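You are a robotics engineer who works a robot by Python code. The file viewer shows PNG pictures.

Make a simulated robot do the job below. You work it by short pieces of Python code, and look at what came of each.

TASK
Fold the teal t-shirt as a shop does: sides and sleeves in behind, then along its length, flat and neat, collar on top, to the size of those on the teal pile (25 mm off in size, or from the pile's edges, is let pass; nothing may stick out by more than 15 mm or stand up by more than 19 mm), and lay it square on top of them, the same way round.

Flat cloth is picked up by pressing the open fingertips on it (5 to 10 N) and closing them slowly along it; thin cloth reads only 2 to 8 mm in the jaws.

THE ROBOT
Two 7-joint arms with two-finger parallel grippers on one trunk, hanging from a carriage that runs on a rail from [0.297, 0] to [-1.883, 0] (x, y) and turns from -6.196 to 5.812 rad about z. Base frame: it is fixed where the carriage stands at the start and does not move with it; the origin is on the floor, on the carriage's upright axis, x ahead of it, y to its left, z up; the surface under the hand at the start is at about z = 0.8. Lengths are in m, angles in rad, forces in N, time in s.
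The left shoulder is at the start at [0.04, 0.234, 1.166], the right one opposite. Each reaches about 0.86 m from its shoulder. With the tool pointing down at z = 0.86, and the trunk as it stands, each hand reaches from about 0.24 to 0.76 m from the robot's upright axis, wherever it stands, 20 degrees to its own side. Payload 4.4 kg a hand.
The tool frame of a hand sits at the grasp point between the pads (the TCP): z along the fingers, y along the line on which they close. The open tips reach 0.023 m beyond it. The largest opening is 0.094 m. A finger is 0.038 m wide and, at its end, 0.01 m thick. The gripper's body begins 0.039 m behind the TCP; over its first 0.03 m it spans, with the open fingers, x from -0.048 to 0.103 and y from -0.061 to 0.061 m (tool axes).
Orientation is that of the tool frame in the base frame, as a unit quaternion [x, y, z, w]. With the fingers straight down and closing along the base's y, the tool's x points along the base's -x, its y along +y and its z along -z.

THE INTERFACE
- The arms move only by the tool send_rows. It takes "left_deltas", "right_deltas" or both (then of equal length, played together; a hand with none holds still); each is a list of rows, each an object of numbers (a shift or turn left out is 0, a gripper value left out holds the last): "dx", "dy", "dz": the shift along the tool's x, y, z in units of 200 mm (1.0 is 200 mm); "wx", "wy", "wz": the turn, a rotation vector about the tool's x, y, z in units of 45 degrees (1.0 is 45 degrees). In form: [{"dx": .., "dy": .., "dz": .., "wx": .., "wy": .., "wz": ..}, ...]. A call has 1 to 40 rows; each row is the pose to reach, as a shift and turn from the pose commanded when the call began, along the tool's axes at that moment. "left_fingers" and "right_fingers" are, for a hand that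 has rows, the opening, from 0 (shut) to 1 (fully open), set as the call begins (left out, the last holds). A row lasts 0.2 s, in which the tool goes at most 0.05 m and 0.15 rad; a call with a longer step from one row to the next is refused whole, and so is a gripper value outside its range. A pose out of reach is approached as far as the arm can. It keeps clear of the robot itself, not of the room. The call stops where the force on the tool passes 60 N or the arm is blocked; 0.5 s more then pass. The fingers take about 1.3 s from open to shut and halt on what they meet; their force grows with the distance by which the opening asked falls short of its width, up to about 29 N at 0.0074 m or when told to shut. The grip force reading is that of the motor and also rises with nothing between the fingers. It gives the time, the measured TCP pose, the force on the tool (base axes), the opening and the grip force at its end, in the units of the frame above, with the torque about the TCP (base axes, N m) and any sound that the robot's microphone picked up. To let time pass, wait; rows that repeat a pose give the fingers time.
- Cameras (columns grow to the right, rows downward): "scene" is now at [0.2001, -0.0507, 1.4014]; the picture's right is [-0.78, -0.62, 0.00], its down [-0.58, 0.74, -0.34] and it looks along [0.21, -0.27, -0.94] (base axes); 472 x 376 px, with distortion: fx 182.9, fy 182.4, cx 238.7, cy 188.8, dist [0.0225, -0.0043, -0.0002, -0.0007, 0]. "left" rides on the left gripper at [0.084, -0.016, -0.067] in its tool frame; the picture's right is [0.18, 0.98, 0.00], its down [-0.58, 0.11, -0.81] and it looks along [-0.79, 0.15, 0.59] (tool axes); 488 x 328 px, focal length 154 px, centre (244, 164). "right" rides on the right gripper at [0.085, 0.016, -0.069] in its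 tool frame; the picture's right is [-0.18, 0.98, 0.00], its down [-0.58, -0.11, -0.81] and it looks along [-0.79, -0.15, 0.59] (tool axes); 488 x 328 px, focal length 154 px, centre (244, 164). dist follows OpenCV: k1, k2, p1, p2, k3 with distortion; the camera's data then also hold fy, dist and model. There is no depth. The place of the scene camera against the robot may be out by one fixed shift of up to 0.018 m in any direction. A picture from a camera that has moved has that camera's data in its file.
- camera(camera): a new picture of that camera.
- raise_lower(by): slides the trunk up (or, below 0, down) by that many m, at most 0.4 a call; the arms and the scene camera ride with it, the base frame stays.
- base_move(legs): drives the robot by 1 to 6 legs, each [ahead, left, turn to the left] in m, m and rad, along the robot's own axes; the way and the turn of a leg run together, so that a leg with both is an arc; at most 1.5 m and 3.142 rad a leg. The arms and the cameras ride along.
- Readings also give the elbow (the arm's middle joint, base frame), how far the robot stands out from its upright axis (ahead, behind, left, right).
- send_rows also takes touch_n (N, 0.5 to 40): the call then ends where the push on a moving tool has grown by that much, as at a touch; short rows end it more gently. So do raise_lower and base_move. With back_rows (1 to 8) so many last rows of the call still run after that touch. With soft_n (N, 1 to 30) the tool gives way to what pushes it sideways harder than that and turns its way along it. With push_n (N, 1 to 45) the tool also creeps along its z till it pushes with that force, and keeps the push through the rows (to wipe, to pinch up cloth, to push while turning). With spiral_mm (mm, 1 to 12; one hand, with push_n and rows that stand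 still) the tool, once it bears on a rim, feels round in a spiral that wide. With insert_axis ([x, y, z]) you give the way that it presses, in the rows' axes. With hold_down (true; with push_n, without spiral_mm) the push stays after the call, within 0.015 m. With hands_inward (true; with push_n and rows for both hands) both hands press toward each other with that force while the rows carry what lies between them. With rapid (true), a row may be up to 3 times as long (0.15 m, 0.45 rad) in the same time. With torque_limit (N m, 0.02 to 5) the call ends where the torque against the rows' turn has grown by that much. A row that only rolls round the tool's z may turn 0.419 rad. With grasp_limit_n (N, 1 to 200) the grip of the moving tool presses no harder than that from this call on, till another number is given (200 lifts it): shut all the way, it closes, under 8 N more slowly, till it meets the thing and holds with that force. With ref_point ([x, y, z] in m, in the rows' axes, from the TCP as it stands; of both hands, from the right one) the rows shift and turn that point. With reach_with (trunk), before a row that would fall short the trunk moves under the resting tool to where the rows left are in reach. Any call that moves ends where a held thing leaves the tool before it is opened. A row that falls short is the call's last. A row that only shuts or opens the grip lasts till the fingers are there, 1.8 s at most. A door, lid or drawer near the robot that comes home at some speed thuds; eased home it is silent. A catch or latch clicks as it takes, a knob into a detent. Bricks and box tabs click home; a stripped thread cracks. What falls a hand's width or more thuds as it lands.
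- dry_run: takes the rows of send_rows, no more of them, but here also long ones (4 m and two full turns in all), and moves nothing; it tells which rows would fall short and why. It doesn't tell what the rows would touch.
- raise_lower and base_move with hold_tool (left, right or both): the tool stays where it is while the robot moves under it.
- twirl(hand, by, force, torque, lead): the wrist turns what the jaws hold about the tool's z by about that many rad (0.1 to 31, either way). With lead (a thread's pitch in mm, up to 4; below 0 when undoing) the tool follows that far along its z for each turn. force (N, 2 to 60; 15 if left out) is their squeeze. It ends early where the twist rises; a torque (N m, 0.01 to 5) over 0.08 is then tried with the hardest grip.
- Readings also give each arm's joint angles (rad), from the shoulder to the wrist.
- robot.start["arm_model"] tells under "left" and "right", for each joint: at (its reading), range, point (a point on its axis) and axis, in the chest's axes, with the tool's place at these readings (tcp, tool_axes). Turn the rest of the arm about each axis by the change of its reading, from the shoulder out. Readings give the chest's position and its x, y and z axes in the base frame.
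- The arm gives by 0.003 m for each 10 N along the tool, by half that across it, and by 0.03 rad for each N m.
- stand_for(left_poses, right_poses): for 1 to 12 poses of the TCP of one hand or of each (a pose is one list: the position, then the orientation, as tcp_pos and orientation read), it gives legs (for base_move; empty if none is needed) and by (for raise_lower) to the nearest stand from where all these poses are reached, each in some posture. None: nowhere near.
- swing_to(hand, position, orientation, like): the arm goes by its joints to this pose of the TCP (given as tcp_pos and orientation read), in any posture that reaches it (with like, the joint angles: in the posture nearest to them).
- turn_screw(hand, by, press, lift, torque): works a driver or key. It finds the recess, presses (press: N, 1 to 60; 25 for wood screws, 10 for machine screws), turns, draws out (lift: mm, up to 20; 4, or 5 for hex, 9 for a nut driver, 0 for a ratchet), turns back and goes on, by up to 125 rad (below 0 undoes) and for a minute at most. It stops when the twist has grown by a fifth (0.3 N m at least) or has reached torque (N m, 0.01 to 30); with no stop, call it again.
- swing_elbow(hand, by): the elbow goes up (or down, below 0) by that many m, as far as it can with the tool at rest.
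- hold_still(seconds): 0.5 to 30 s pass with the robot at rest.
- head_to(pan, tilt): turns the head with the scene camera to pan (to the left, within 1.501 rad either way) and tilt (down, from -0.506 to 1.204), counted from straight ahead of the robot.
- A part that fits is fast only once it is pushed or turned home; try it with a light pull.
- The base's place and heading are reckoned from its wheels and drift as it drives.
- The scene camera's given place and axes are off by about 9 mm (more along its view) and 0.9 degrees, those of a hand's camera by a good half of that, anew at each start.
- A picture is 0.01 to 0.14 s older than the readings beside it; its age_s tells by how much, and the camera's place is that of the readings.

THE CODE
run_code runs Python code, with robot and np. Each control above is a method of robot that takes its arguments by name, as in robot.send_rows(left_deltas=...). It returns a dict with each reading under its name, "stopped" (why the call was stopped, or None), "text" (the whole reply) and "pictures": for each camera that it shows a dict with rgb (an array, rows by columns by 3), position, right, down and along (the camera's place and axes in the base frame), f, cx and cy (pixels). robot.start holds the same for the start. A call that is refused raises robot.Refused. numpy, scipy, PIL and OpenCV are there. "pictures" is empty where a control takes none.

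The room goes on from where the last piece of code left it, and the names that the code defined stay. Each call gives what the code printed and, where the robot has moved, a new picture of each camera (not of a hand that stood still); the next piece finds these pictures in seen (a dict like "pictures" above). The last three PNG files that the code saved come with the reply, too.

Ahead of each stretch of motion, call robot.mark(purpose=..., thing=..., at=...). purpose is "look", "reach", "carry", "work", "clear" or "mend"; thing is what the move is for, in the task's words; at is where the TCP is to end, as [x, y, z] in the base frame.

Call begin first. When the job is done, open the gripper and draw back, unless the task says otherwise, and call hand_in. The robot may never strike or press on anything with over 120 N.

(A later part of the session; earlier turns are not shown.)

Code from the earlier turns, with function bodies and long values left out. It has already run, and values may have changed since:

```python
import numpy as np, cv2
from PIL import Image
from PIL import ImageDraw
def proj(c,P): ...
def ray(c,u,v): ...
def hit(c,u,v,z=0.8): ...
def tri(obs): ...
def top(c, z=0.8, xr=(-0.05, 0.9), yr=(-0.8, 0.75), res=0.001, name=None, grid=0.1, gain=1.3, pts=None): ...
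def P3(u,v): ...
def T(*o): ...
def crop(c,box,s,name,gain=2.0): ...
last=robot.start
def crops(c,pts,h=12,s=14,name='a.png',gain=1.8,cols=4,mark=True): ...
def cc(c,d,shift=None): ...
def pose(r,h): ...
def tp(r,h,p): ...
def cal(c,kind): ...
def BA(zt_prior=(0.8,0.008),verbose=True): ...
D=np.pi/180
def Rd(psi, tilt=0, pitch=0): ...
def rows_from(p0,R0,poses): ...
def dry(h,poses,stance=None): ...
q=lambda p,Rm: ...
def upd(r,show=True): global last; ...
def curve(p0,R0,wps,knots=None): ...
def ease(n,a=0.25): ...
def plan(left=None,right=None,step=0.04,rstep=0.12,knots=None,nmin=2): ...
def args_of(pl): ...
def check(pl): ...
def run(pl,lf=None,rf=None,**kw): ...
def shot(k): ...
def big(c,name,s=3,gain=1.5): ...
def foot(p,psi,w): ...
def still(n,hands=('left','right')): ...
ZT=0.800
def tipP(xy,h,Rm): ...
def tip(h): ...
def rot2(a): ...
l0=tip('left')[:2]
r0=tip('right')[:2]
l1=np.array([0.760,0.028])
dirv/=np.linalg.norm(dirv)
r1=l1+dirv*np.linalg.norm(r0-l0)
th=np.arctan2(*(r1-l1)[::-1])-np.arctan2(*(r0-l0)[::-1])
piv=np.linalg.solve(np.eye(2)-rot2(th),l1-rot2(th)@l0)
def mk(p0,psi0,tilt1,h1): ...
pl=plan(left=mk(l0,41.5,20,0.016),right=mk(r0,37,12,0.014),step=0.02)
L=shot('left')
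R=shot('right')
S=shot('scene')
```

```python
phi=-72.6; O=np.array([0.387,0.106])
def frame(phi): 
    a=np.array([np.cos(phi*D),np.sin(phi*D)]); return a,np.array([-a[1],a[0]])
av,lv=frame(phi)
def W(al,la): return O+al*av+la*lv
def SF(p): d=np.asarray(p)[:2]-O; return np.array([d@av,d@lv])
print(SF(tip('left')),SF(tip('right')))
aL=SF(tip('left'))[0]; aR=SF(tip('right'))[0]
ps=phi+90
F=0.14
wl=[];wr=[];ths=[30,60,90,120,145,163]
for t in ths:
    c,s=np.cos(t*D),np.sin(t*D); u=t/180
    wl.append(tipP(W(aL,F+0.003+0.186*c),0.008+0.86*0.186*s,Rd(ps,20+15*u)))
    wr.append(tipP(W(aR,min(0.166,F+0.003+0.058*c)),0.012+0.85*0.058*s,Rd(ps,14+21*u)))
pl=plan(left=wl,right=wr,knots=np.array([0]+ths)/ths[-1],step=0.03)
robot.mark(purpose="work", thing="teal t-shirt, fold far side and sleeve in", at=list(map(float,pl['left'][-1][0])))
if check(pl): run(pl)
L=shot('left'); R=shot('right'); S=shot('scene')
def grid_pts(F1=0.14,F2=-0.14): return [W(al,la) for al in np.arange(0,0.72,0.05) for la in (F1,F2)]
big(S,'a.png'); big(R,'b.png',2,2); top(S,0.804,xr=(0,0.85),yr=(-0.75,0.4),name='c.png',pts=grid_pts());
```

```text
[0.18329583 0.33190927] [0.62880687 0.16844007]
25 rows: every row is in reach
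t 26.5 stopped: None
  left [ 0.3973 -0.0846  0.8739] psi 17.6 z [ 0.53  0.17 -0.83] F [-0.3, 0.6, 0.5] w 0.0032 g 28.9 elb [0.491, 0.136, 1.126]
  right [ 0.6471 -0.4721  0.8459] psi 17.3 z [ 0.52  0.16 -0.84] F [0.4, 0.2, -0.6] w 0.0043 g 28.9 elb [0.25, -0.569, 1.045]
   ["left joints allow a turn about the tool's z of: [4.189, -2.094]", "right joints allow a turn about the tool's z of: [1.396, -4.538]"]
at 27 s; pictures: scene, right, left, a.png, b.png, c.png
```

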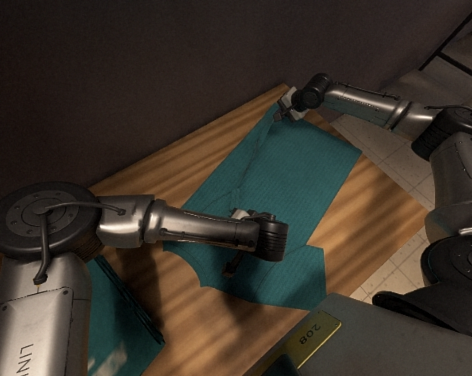

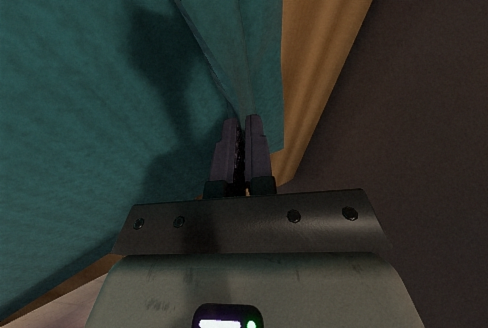

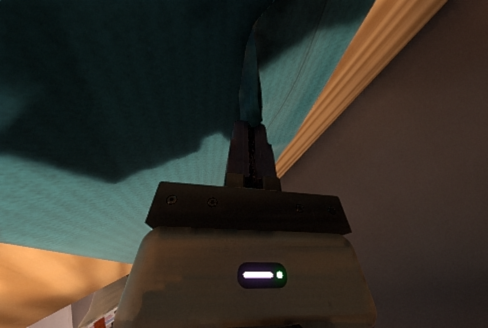

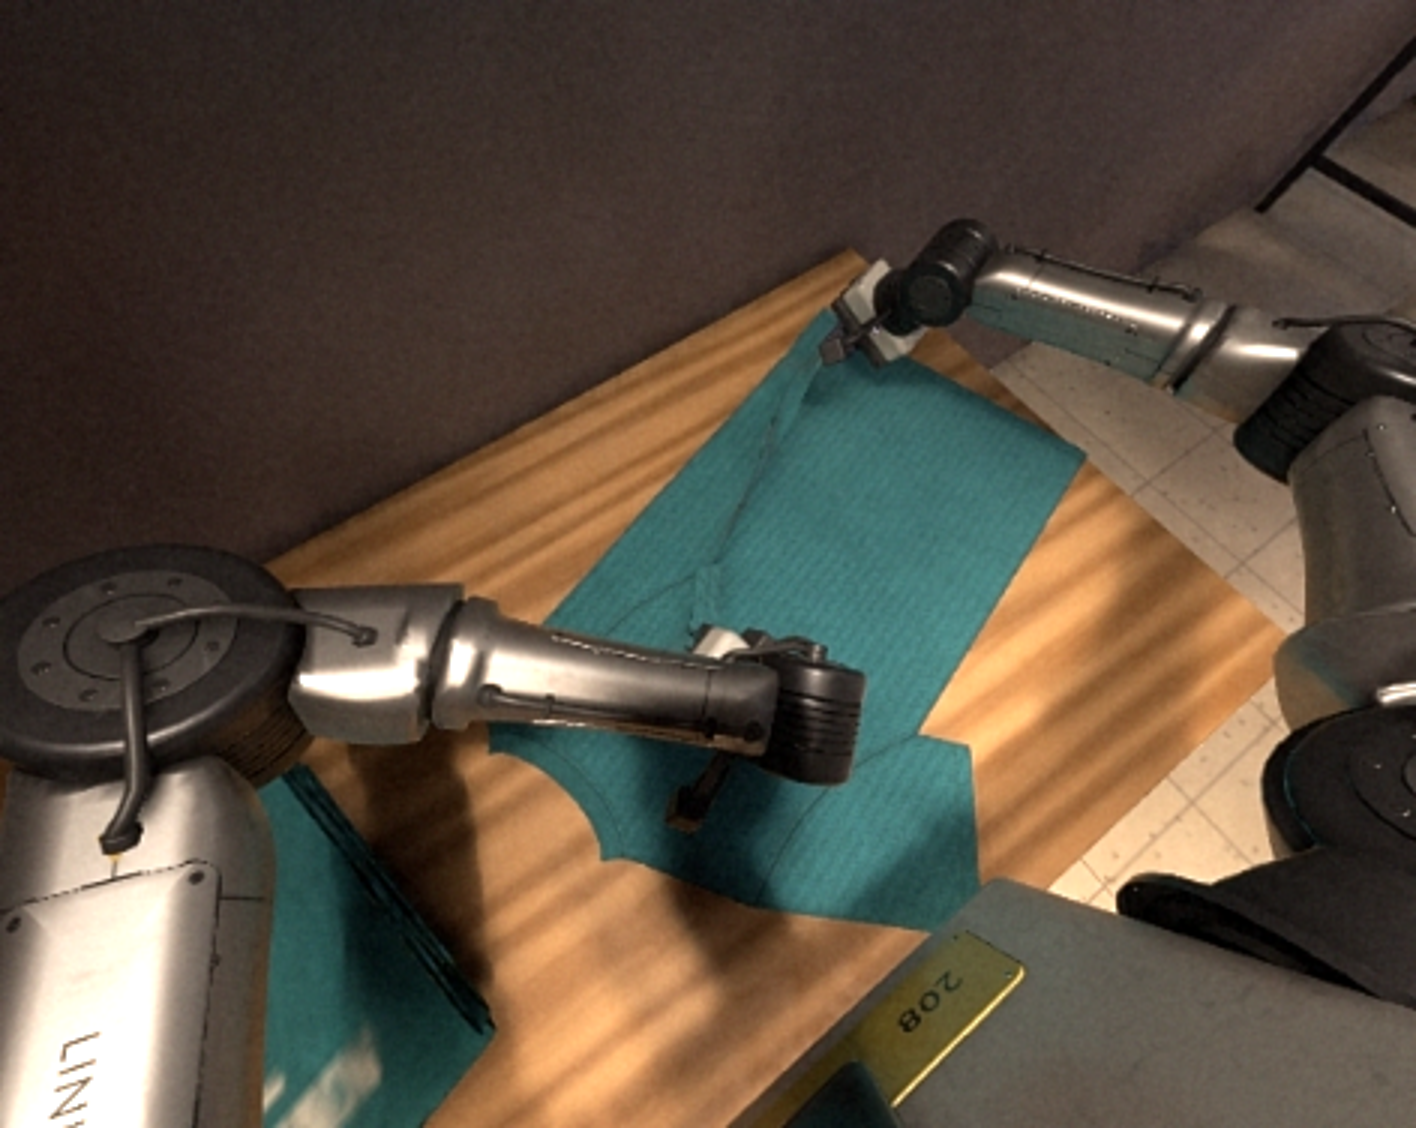

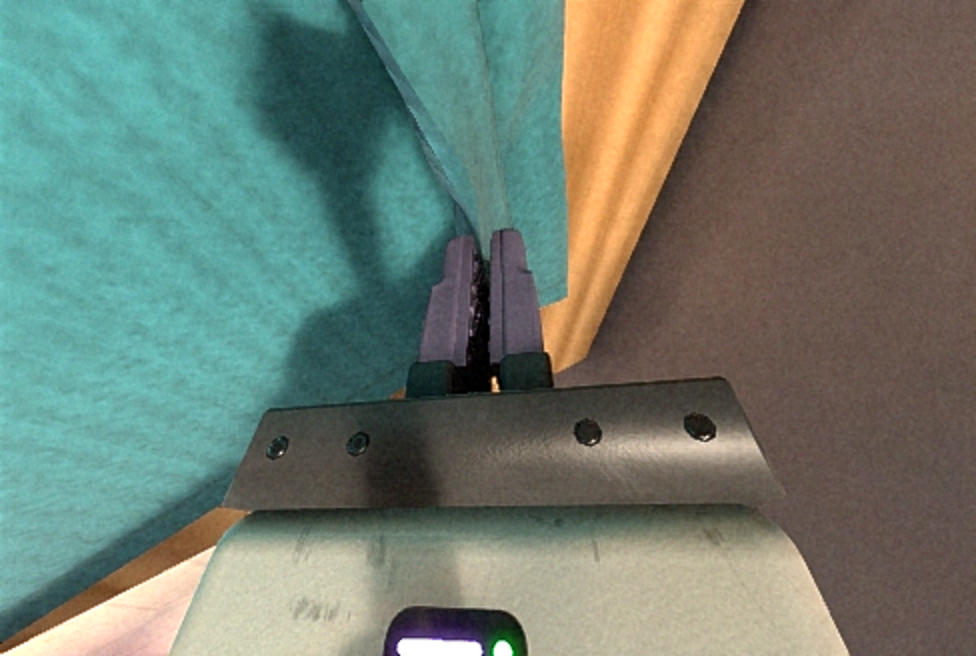

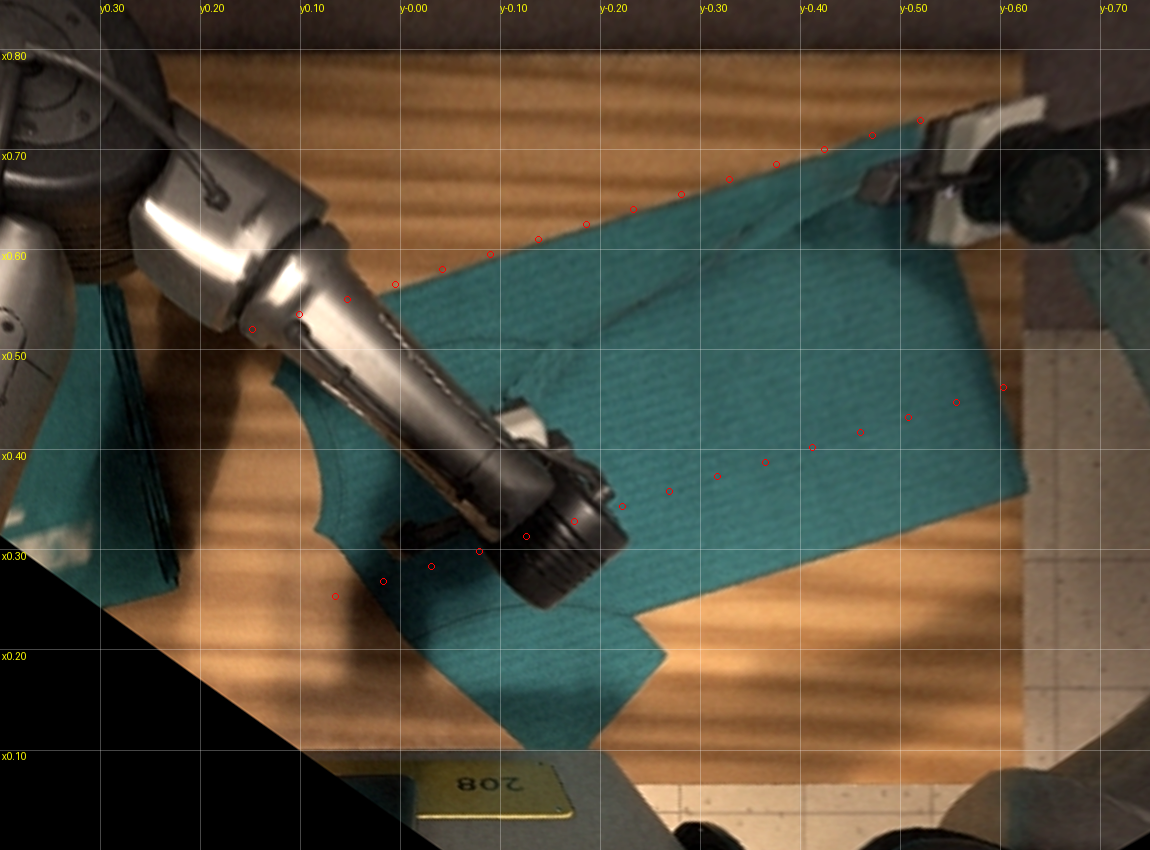

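```python
pl=plan(left=[tipP(W(aL,-0.028),0.018,Rd(ps,36))],right=[tipP(W(aR,0.086),0.018,Rd(ps,36))],step=0.015)
robot.mark(purpose="work", thing="teal t-shirt, lay far side down", at=list(map(float,pl['left'][-1][0])))
run(pl)
L=shot('left'); R=shot('right'); Sa=shot('scene')
robot.mark(purpose="clear", thing="teal t-shirt, far side", at=[0.33,-0.1,0.93])
hold={h:[pose(last,h)]*2 for h in('left','right')}
pl=plan(left=[tipP(W(aL,-0.075),0.026,Rd(ps,32)),tipP(W(aL,-0.13),0.10,Rd(ps,10))],right=[tipP(W(aR,0.035),0.026,Rd(ps,32)),tipP(W(aR,-0.04),0.10,Rd(ps,10))],step=0.025)
pl={h:hold[h]+pl[h] for h in pl}
if check(pl): run(pl,lf=0.026,rf=0.026)
L=shot('left'); R=shot('right'); S=shot('scene')
big(L,'a.png',3,2); big(R,'b.png',3,2); top(S,0.804,xr=(0,0.85),yr=(-0.75,0.4),name='c.png',pts=grid_pts());
```

```text
t 28.0 stopped: None
  left [ 0.402  -0.0816  0.8373] psi 17.7 z [ 0.56  0.18 -0.81] F [-1.2, 2.0, 1.1] w 0.0032 g 28.6 elb [0.486, 0.13, 1.105]
  right [ 0.6438 -0.4724  0.8361] psi 17.3 z [ 0.56  0.18 -0.81] F [0.3, 1.2, 0.0] w 0.0043 g 28.8 elb [0.243, -0.571, 1.043]
   ["left joints allow a turn about the tool's z of: [4.189, -2.094]", "right joints allow a turn about the tool's z of: [1.396, -4.712]"]
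11 rows: every row is in reach
t 31.5 stopped: None
  left [ 0.3138 -0.1085  0.9223] psi 17.1 z [ 0.17  0.05 -0.98] F [0.8, 1.2, -1.9] w 0.0262 g 0.0 elb [0.487, 0.14, 1.098]
  right [ 0.5326 -0.5061  0.9221] psi 17.1 z [ 0.17  0.05 -0.98] F [-1.6, -2.3, -1.3] w 0.0262 g 0.0 elb [0.192, -0.602, 1.122]
   ["left joints allow a turn about the tool's z of: [4.189, -2.094]", "right joints allow a turn about the tool's z of: [1.222, -4.538]"]
at 32 s; pictures: scene, right, left, a.png, b.png, c.png
```

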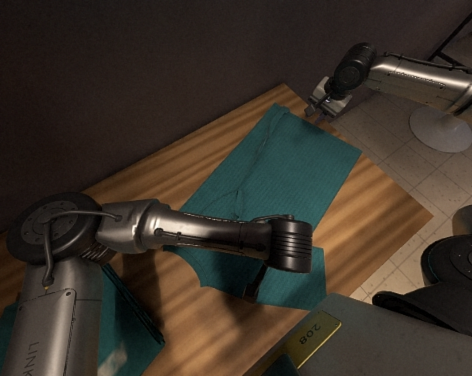

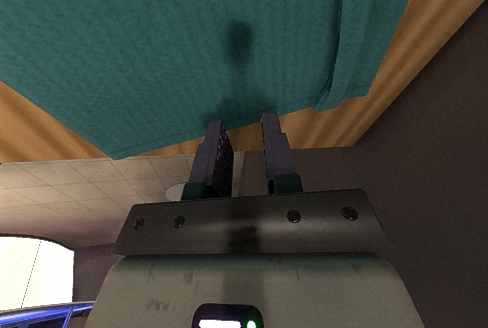

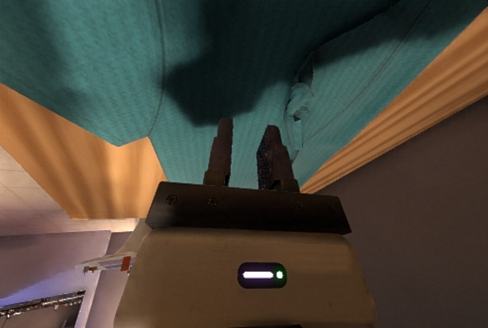

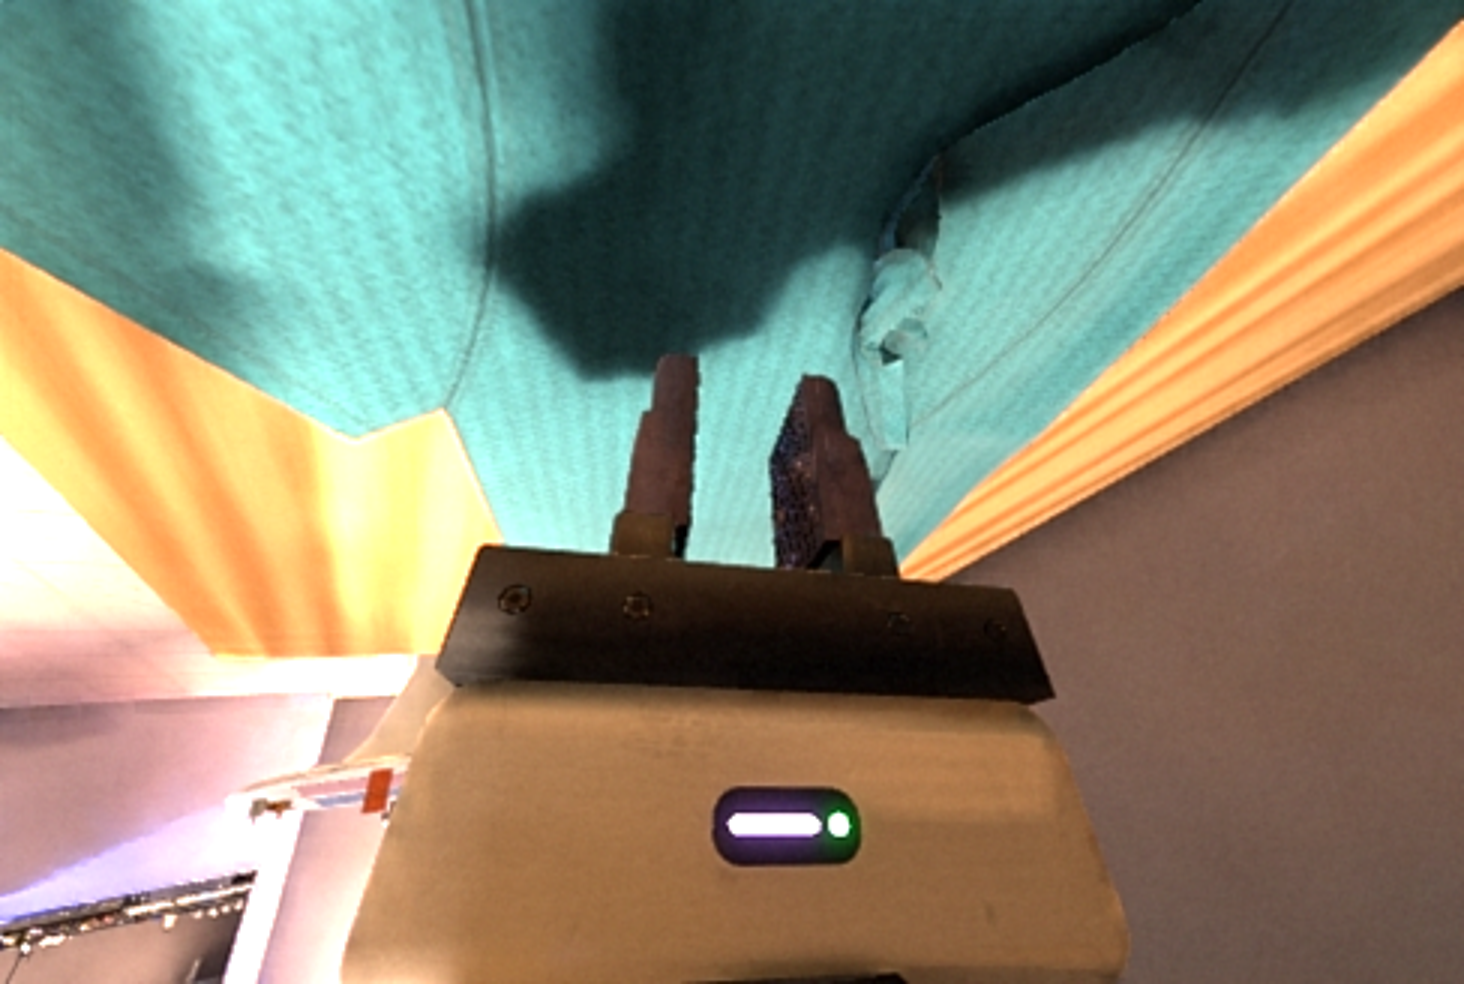

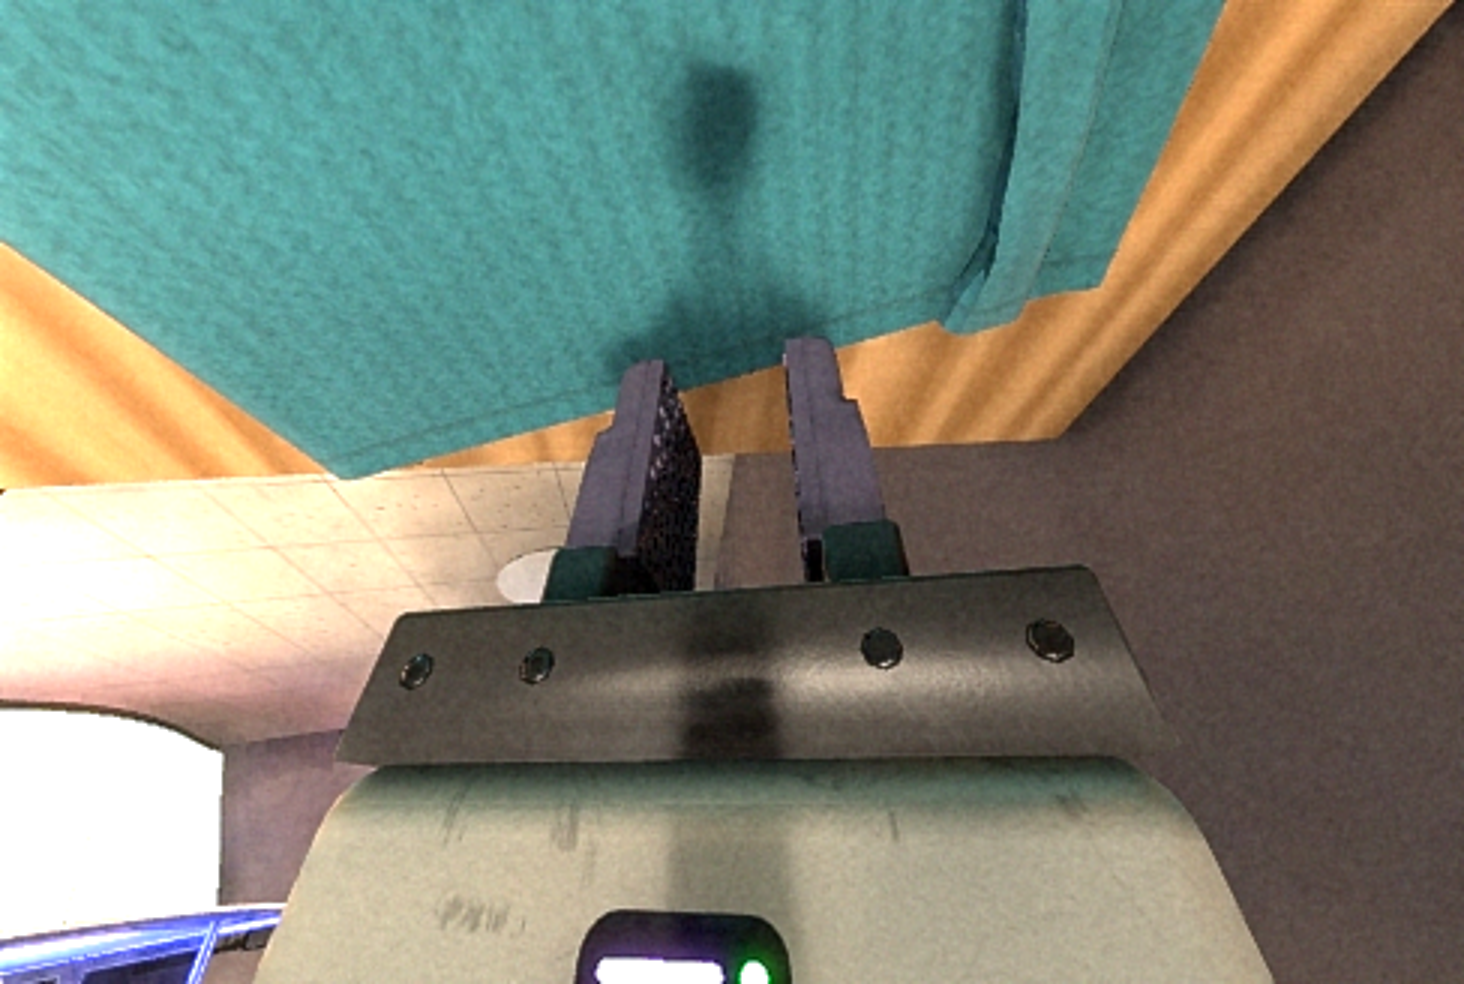

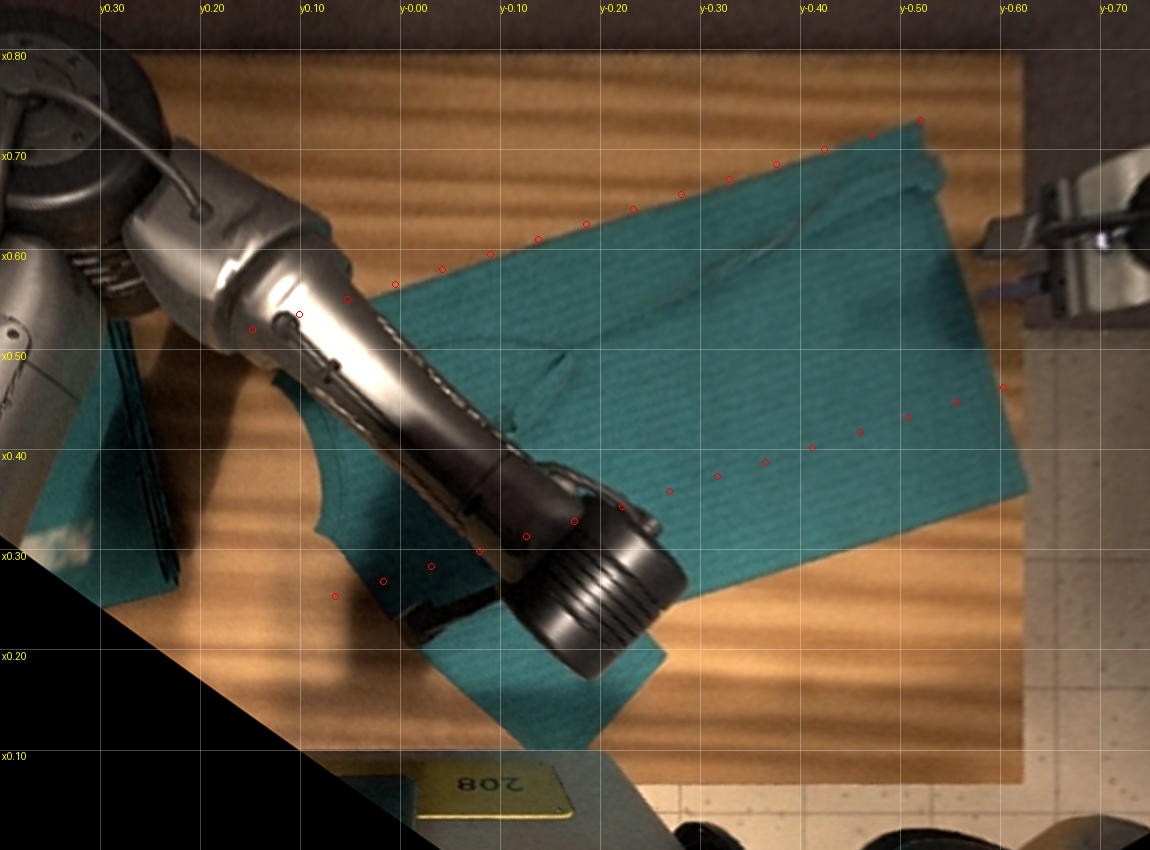

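```python
def sview(c,z,ar,lr,res,name,gain=1.8,grid=0.05,pts=None,norm=False):
    # shirt-frame view: right=+along, up=+lateral
    As=np.arange(ar[0],ar[1],res); Ls=np.arange(lr[1],lr[0],-res)
    Lg,Ag=np.meshgrid(Ls,As,indexing='ij')
    XY=O+Ag[...,None]*av+Lg[...,None]*lv
    uv=proj(c,np.concatenate([XY,np.full_like(Ag,z)[...,None]],-1)).astype(np.float32)
    im=cv2.remap(c['rgb'],uv[...,0],uv[...,1],cv2.INTER_CUBIC).astype(float)
    im=255*(np.clip(im,0,255)/255*gain).clip(0,1)**(0.6 if norm else 1)
    I=Image.fromarray(im.astype(np.uint8)); Dr=ImageDraw.Draw(I,'RGBA')
    for a in np.arange(np.ceil(ar[0]/grid)*grid,ar[1],grid):
        q=(a-ar[0])/res; Dr.line([(q,0),(q,I.height)],fill=(255,255,255,55)); Dr.text((q+1,2),f'a{a:.2f}',fill=(255,255,0,255))
    for l in np.arange(np.ceil(lr[0]/grid)*grid,lr[1],grid):
        q=(lr[1]-l)/res; Dr.line([(0,q),(I.width,q)],fill=(255,255,255,55)); Dr.text((2,q),f'l{l:.2f}',fill=(255,255,0,255))
    if pts is not None:
        for p in pts:
            s=SF(p); q=(s[0]-ar[0])/res; r=(lr[1]-s[1])/res; Dr.ellipse([q-3,r-3,q+3,r+3],outline=(255,0,0,255))
    I.save(name)
sview(L,0.808,(0.02,0.42),(-0.12,0.18),0.0003,'a.png',norm=True,gain=1.6)
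sview(R,0.806,(0.52,0.78),(-0.02,0.18),0.00025,'b.png',norm=True,gain=1.3)
crop(L,(270,30,350,170),9,'c.png',2.3)
```

```text
at 32 s; pictures: a.png, b.png, c.png
```

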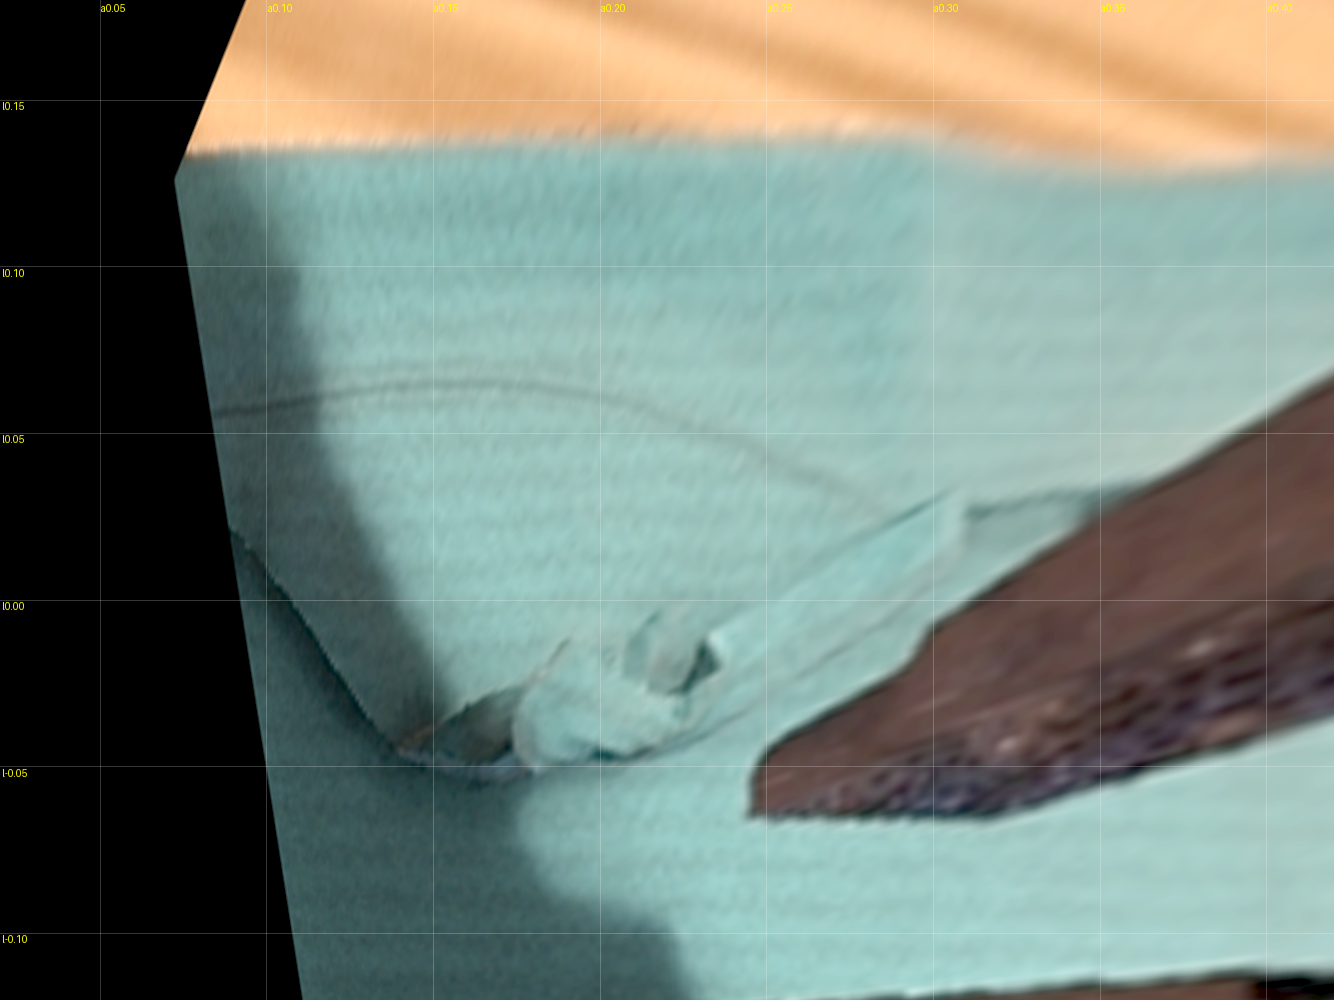

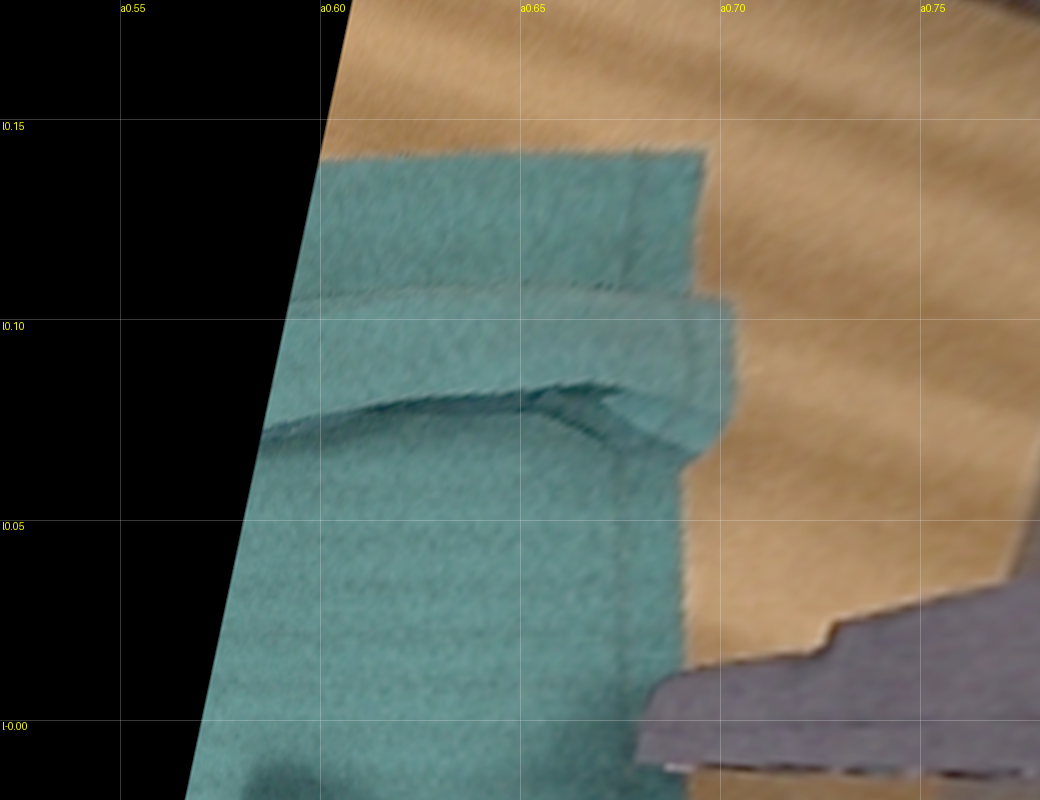

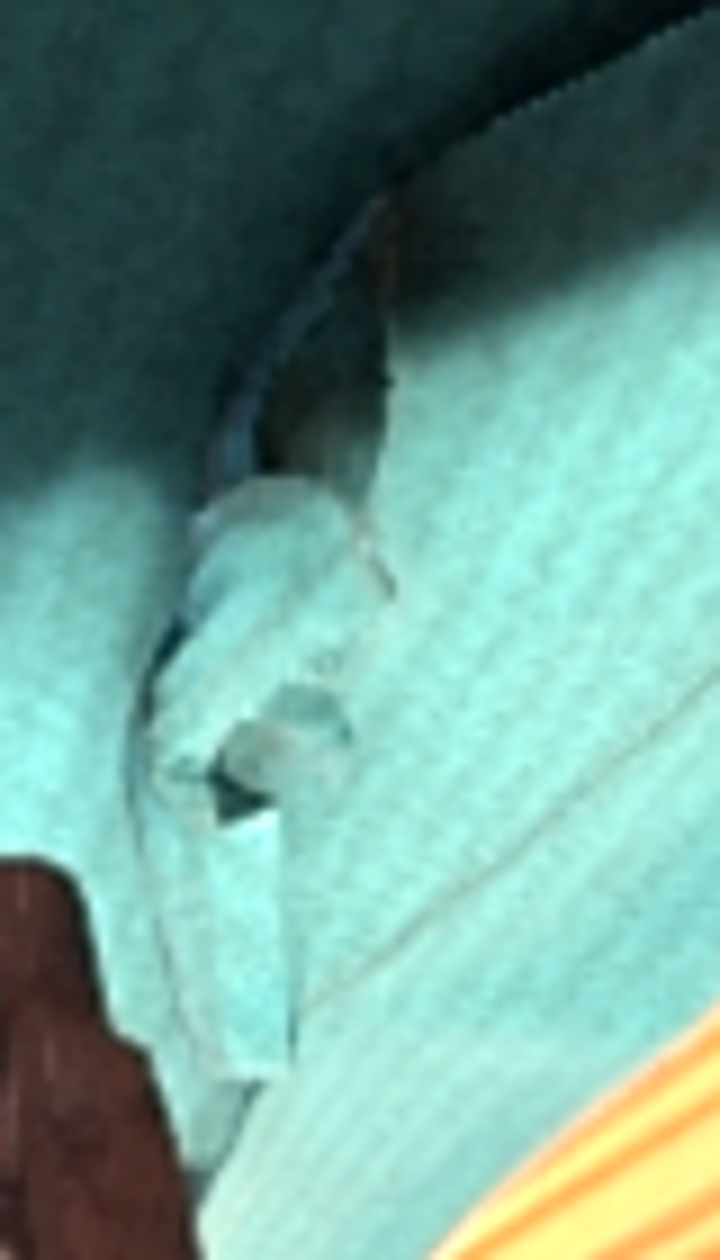

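```python
ZT=0.7985
hL,hR=0.8077-ZT,0.8070-ZT
wL,wR=0.084,0.06
pl=plan(left=[tipP(W(0.195,0.012-wL/2),0.04,Rd(ps)),tipP(W(0.195,0.012-wL/2),hL+0.001,Rd(ps))],
        right=[tipP(W(0.665,0.113-wR/2),0.04,Rd(ps)),tipP(W(0.665,0.113-wR/2),hR+0.001,Rd(ps))],step=0.022,knots=[0,0.68,1])
robot.mark(purpose="mend", thing="teal t-shirt, doubled cuff and hem edge", at=list(map(float,pl['left'][-1][0])))
if check(pl): run(pl,lf=wL,rf=wR)
print(tip('left'),tip('right'))
L=shot('left'); R=shot('right'); S=shot('scene')
crop(L,(130,0,400,200),5,'a.png',2.3); crop(R,(130,0,400,200),5,'b.png',2.0); sview(S,0.804,(-0.05,0.8),(-0.42,0.2),0.0007,'c.png')
```

```text
18 rows: every row is in reach
t 35.6 stopped: None
  left [ 0.4159 -0.089   0.8309] psi 17.4 z [ 0.  0. -1.] F [-0.6, 1.2, 1.7] w 0.0838 g 0.1 elb [0.488, 0.224, 1.051]
  right [ 0.6651 -0.5043  0.8303] psi 17.7 z [ 0. -0. -1.] F [-0.9, -1.3, 0.9] w 0.0603 g 0.2 elb [0.34, -0.514, 1.029]
   ["left joints allow a turn about the tool's z of: [3.665, -2.793]", "right joints allow a turn about the tool's z of: [2.618, -4.363]"]
[ 0.4159643  -0.08899016  0.80790009] [ 0.66513715 -0.50432716  0.80730005]
at 36 s; pictures: scene, right, left, a.png, b.png, c.png
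```

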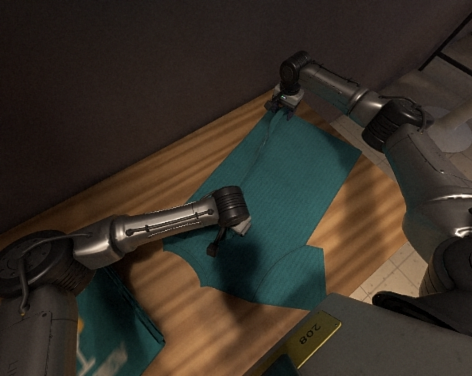

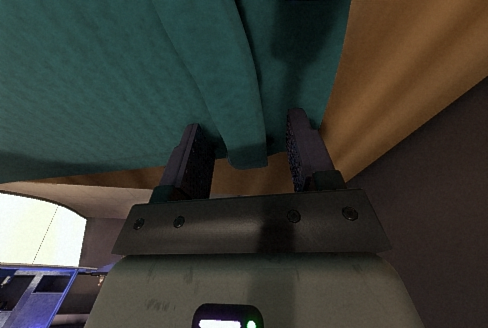

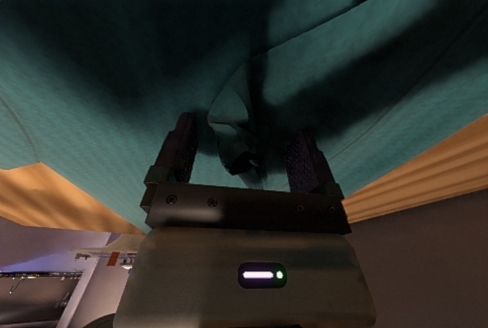

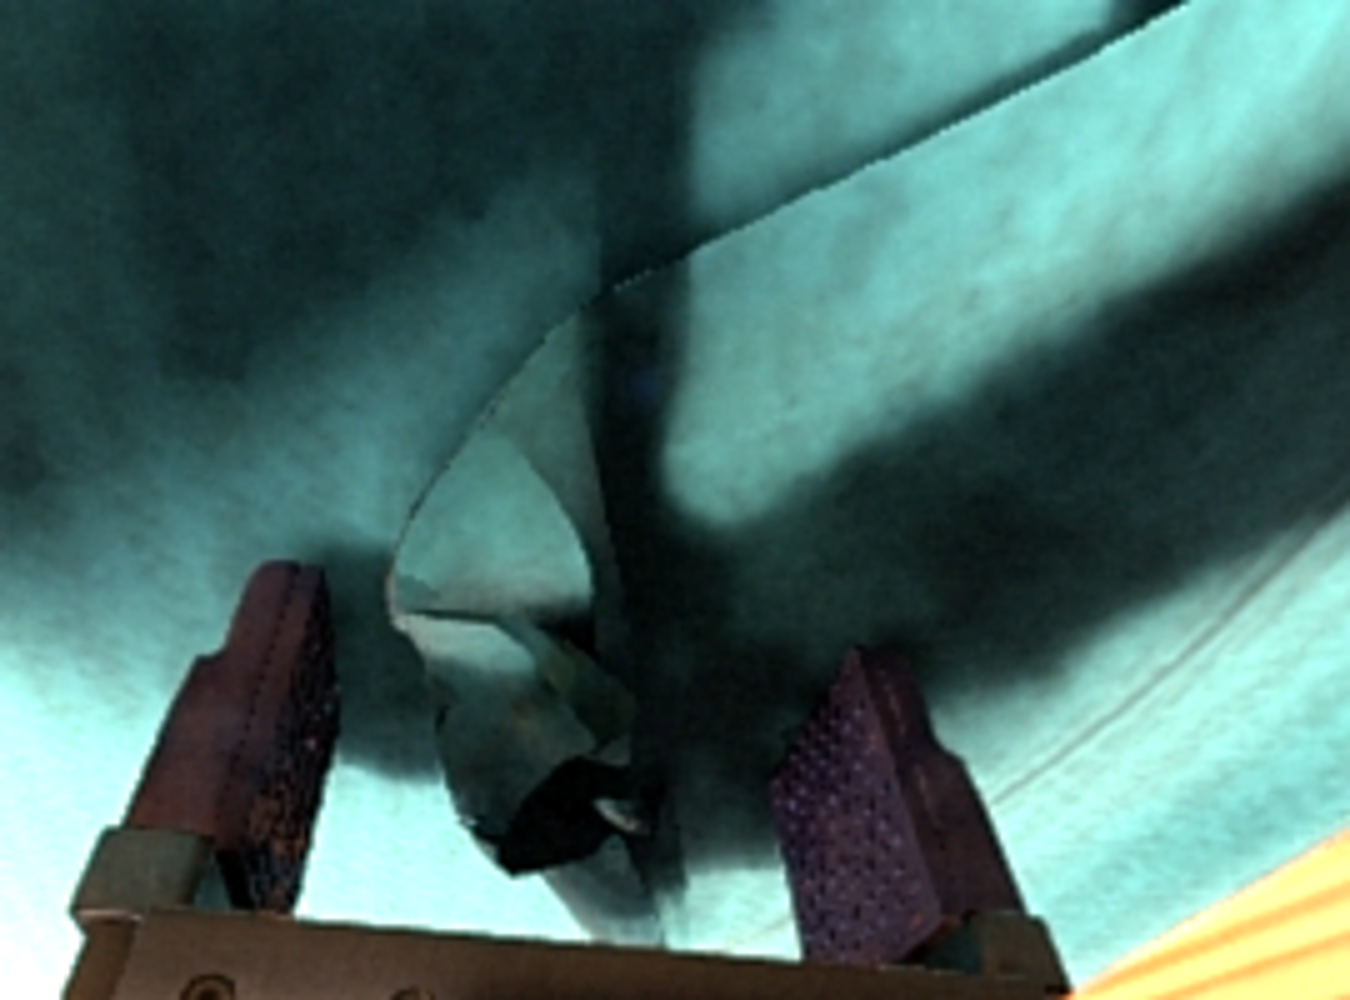

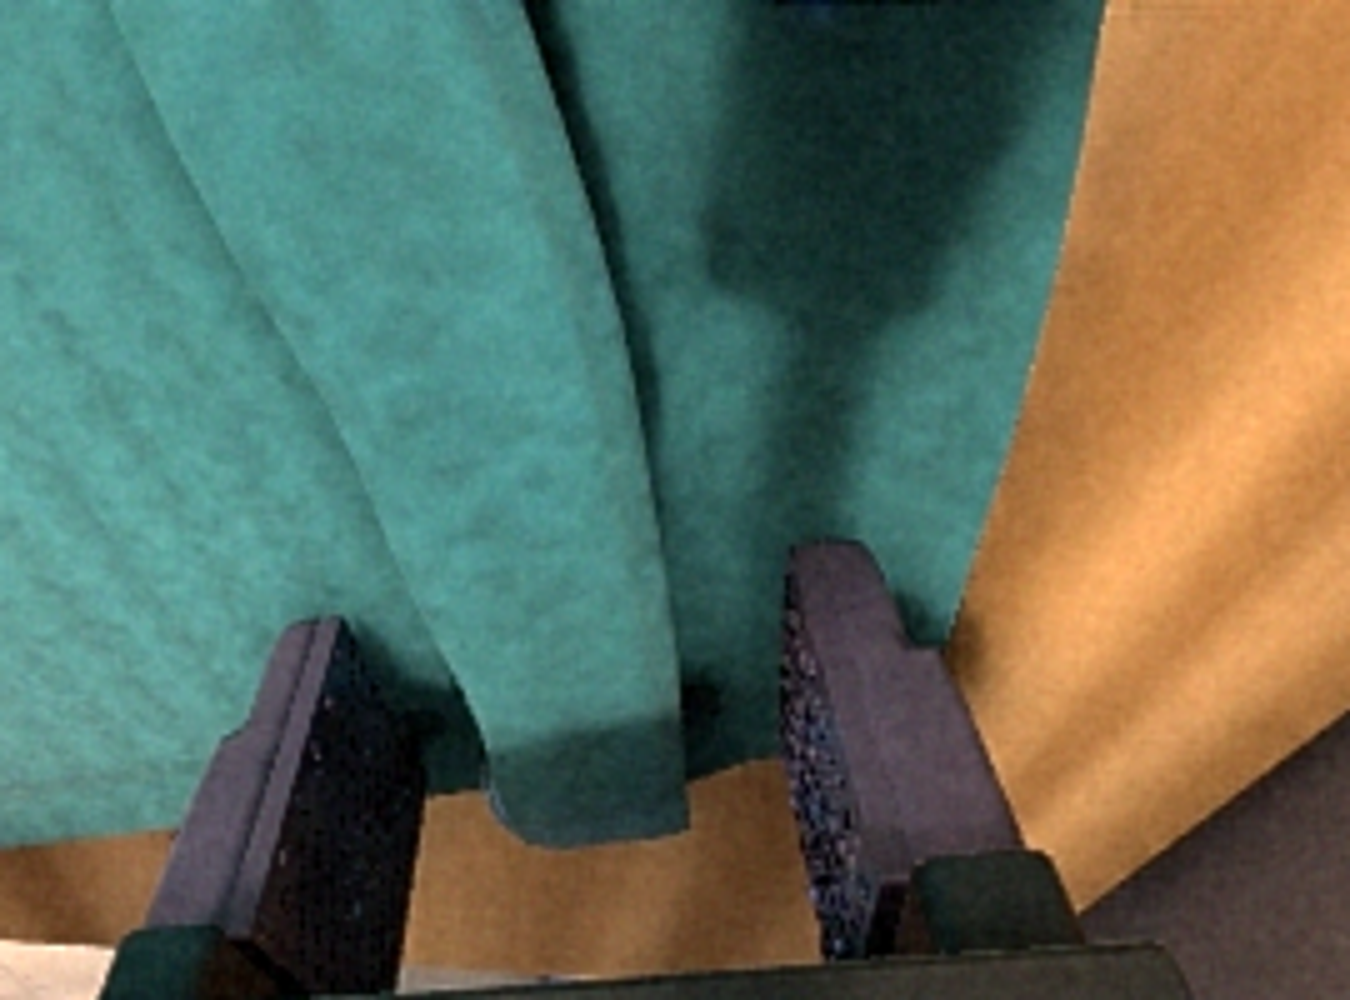

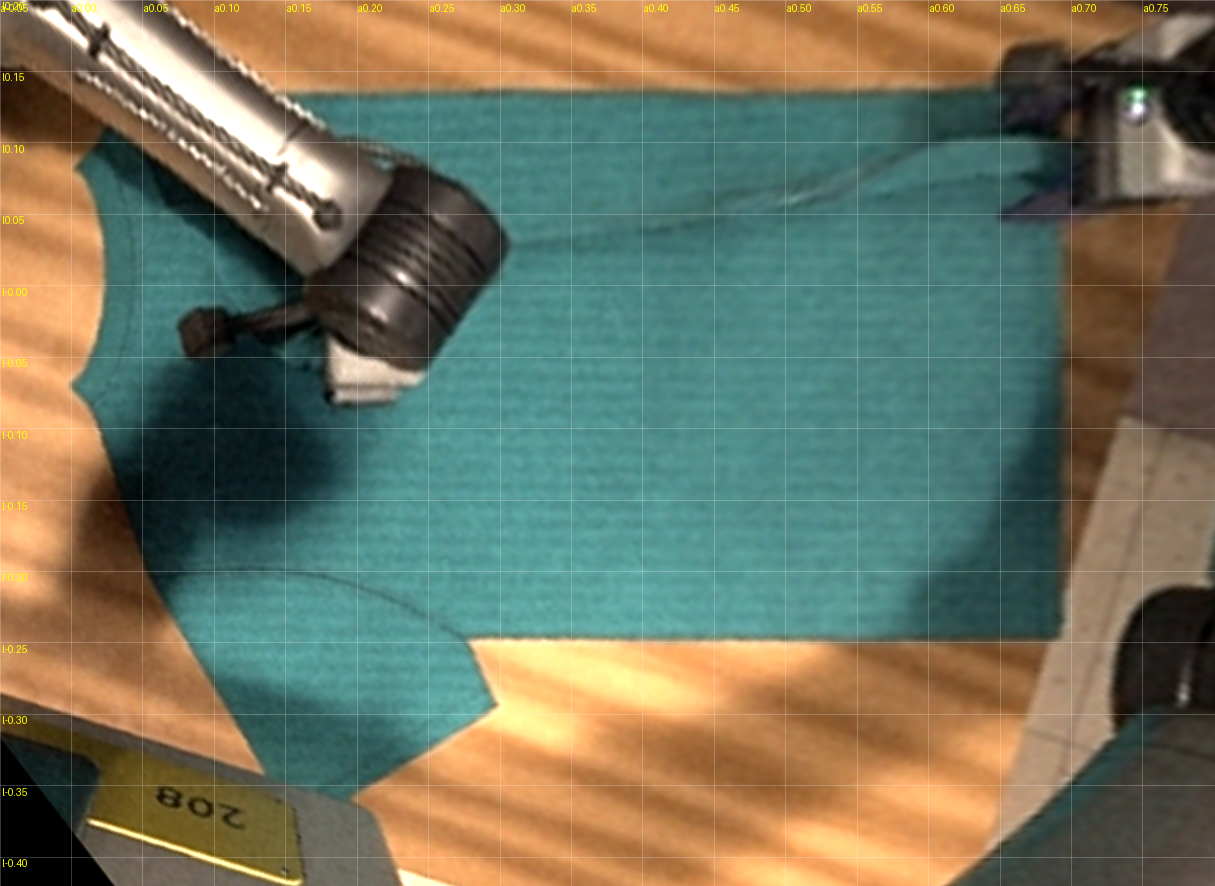

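```python
pl=plan(left=[tipP(W(0.197,0.012-wL/2-0.048),0.8079-ZT,Rd(ps))],right=[tipP(W(0.665,0.113-wR/2-0.04),0.8073-ZT,Rd(ps))],step=0.012)
robot.mark(purpose="mend", thing="teal t-shirt, brush cuff and hem edge flat", at=list(map(float,pl['left'][-1][0])))
run(pl)
print(tip('left'),tip('right'))
L=shot('left'); R=shot('right'); S=shot('scene')
def views3(gl=2.3):
    crop(L,(130,0,400,200),5,'a.png',gl); crop(R,(130,0,400,200),5,'b.png',2.0); sview(S,0.804,(-0.05,0.8),(-0.42,0.2),0.0007,'c.png')
views3()
```

```text
t 37.0 stopped: None
  left [ 0.3719 -0.1058  0.8316] psi 17.4 z [ 0.   -0.01 -1.  ] F [0.4, 0.0, -1.5] w 0.0838 g 0.0 elb [0.482, 0.199, 1.039]
  right [ 0.6271 -0.5152  0.8311] psi 17.7 z [ 0. -0. -1.] F [1.9, -1.1, 0.4] w 0.0603 g 0.1 elb [0.303, -0.54, 1.034]
   ["left joints allow a turn about the tool's z of: [3.84, -2.618]", "right joints allow a turn about the tool's z of: [1.571, -4.363]"]
[ 0.37191969 -0.1059286   0.80860037] [ 0.62713715 -0.51522716  0.80810005]
at 37 s; pictures: scene, right, left, a.png, b.png, c.png
```

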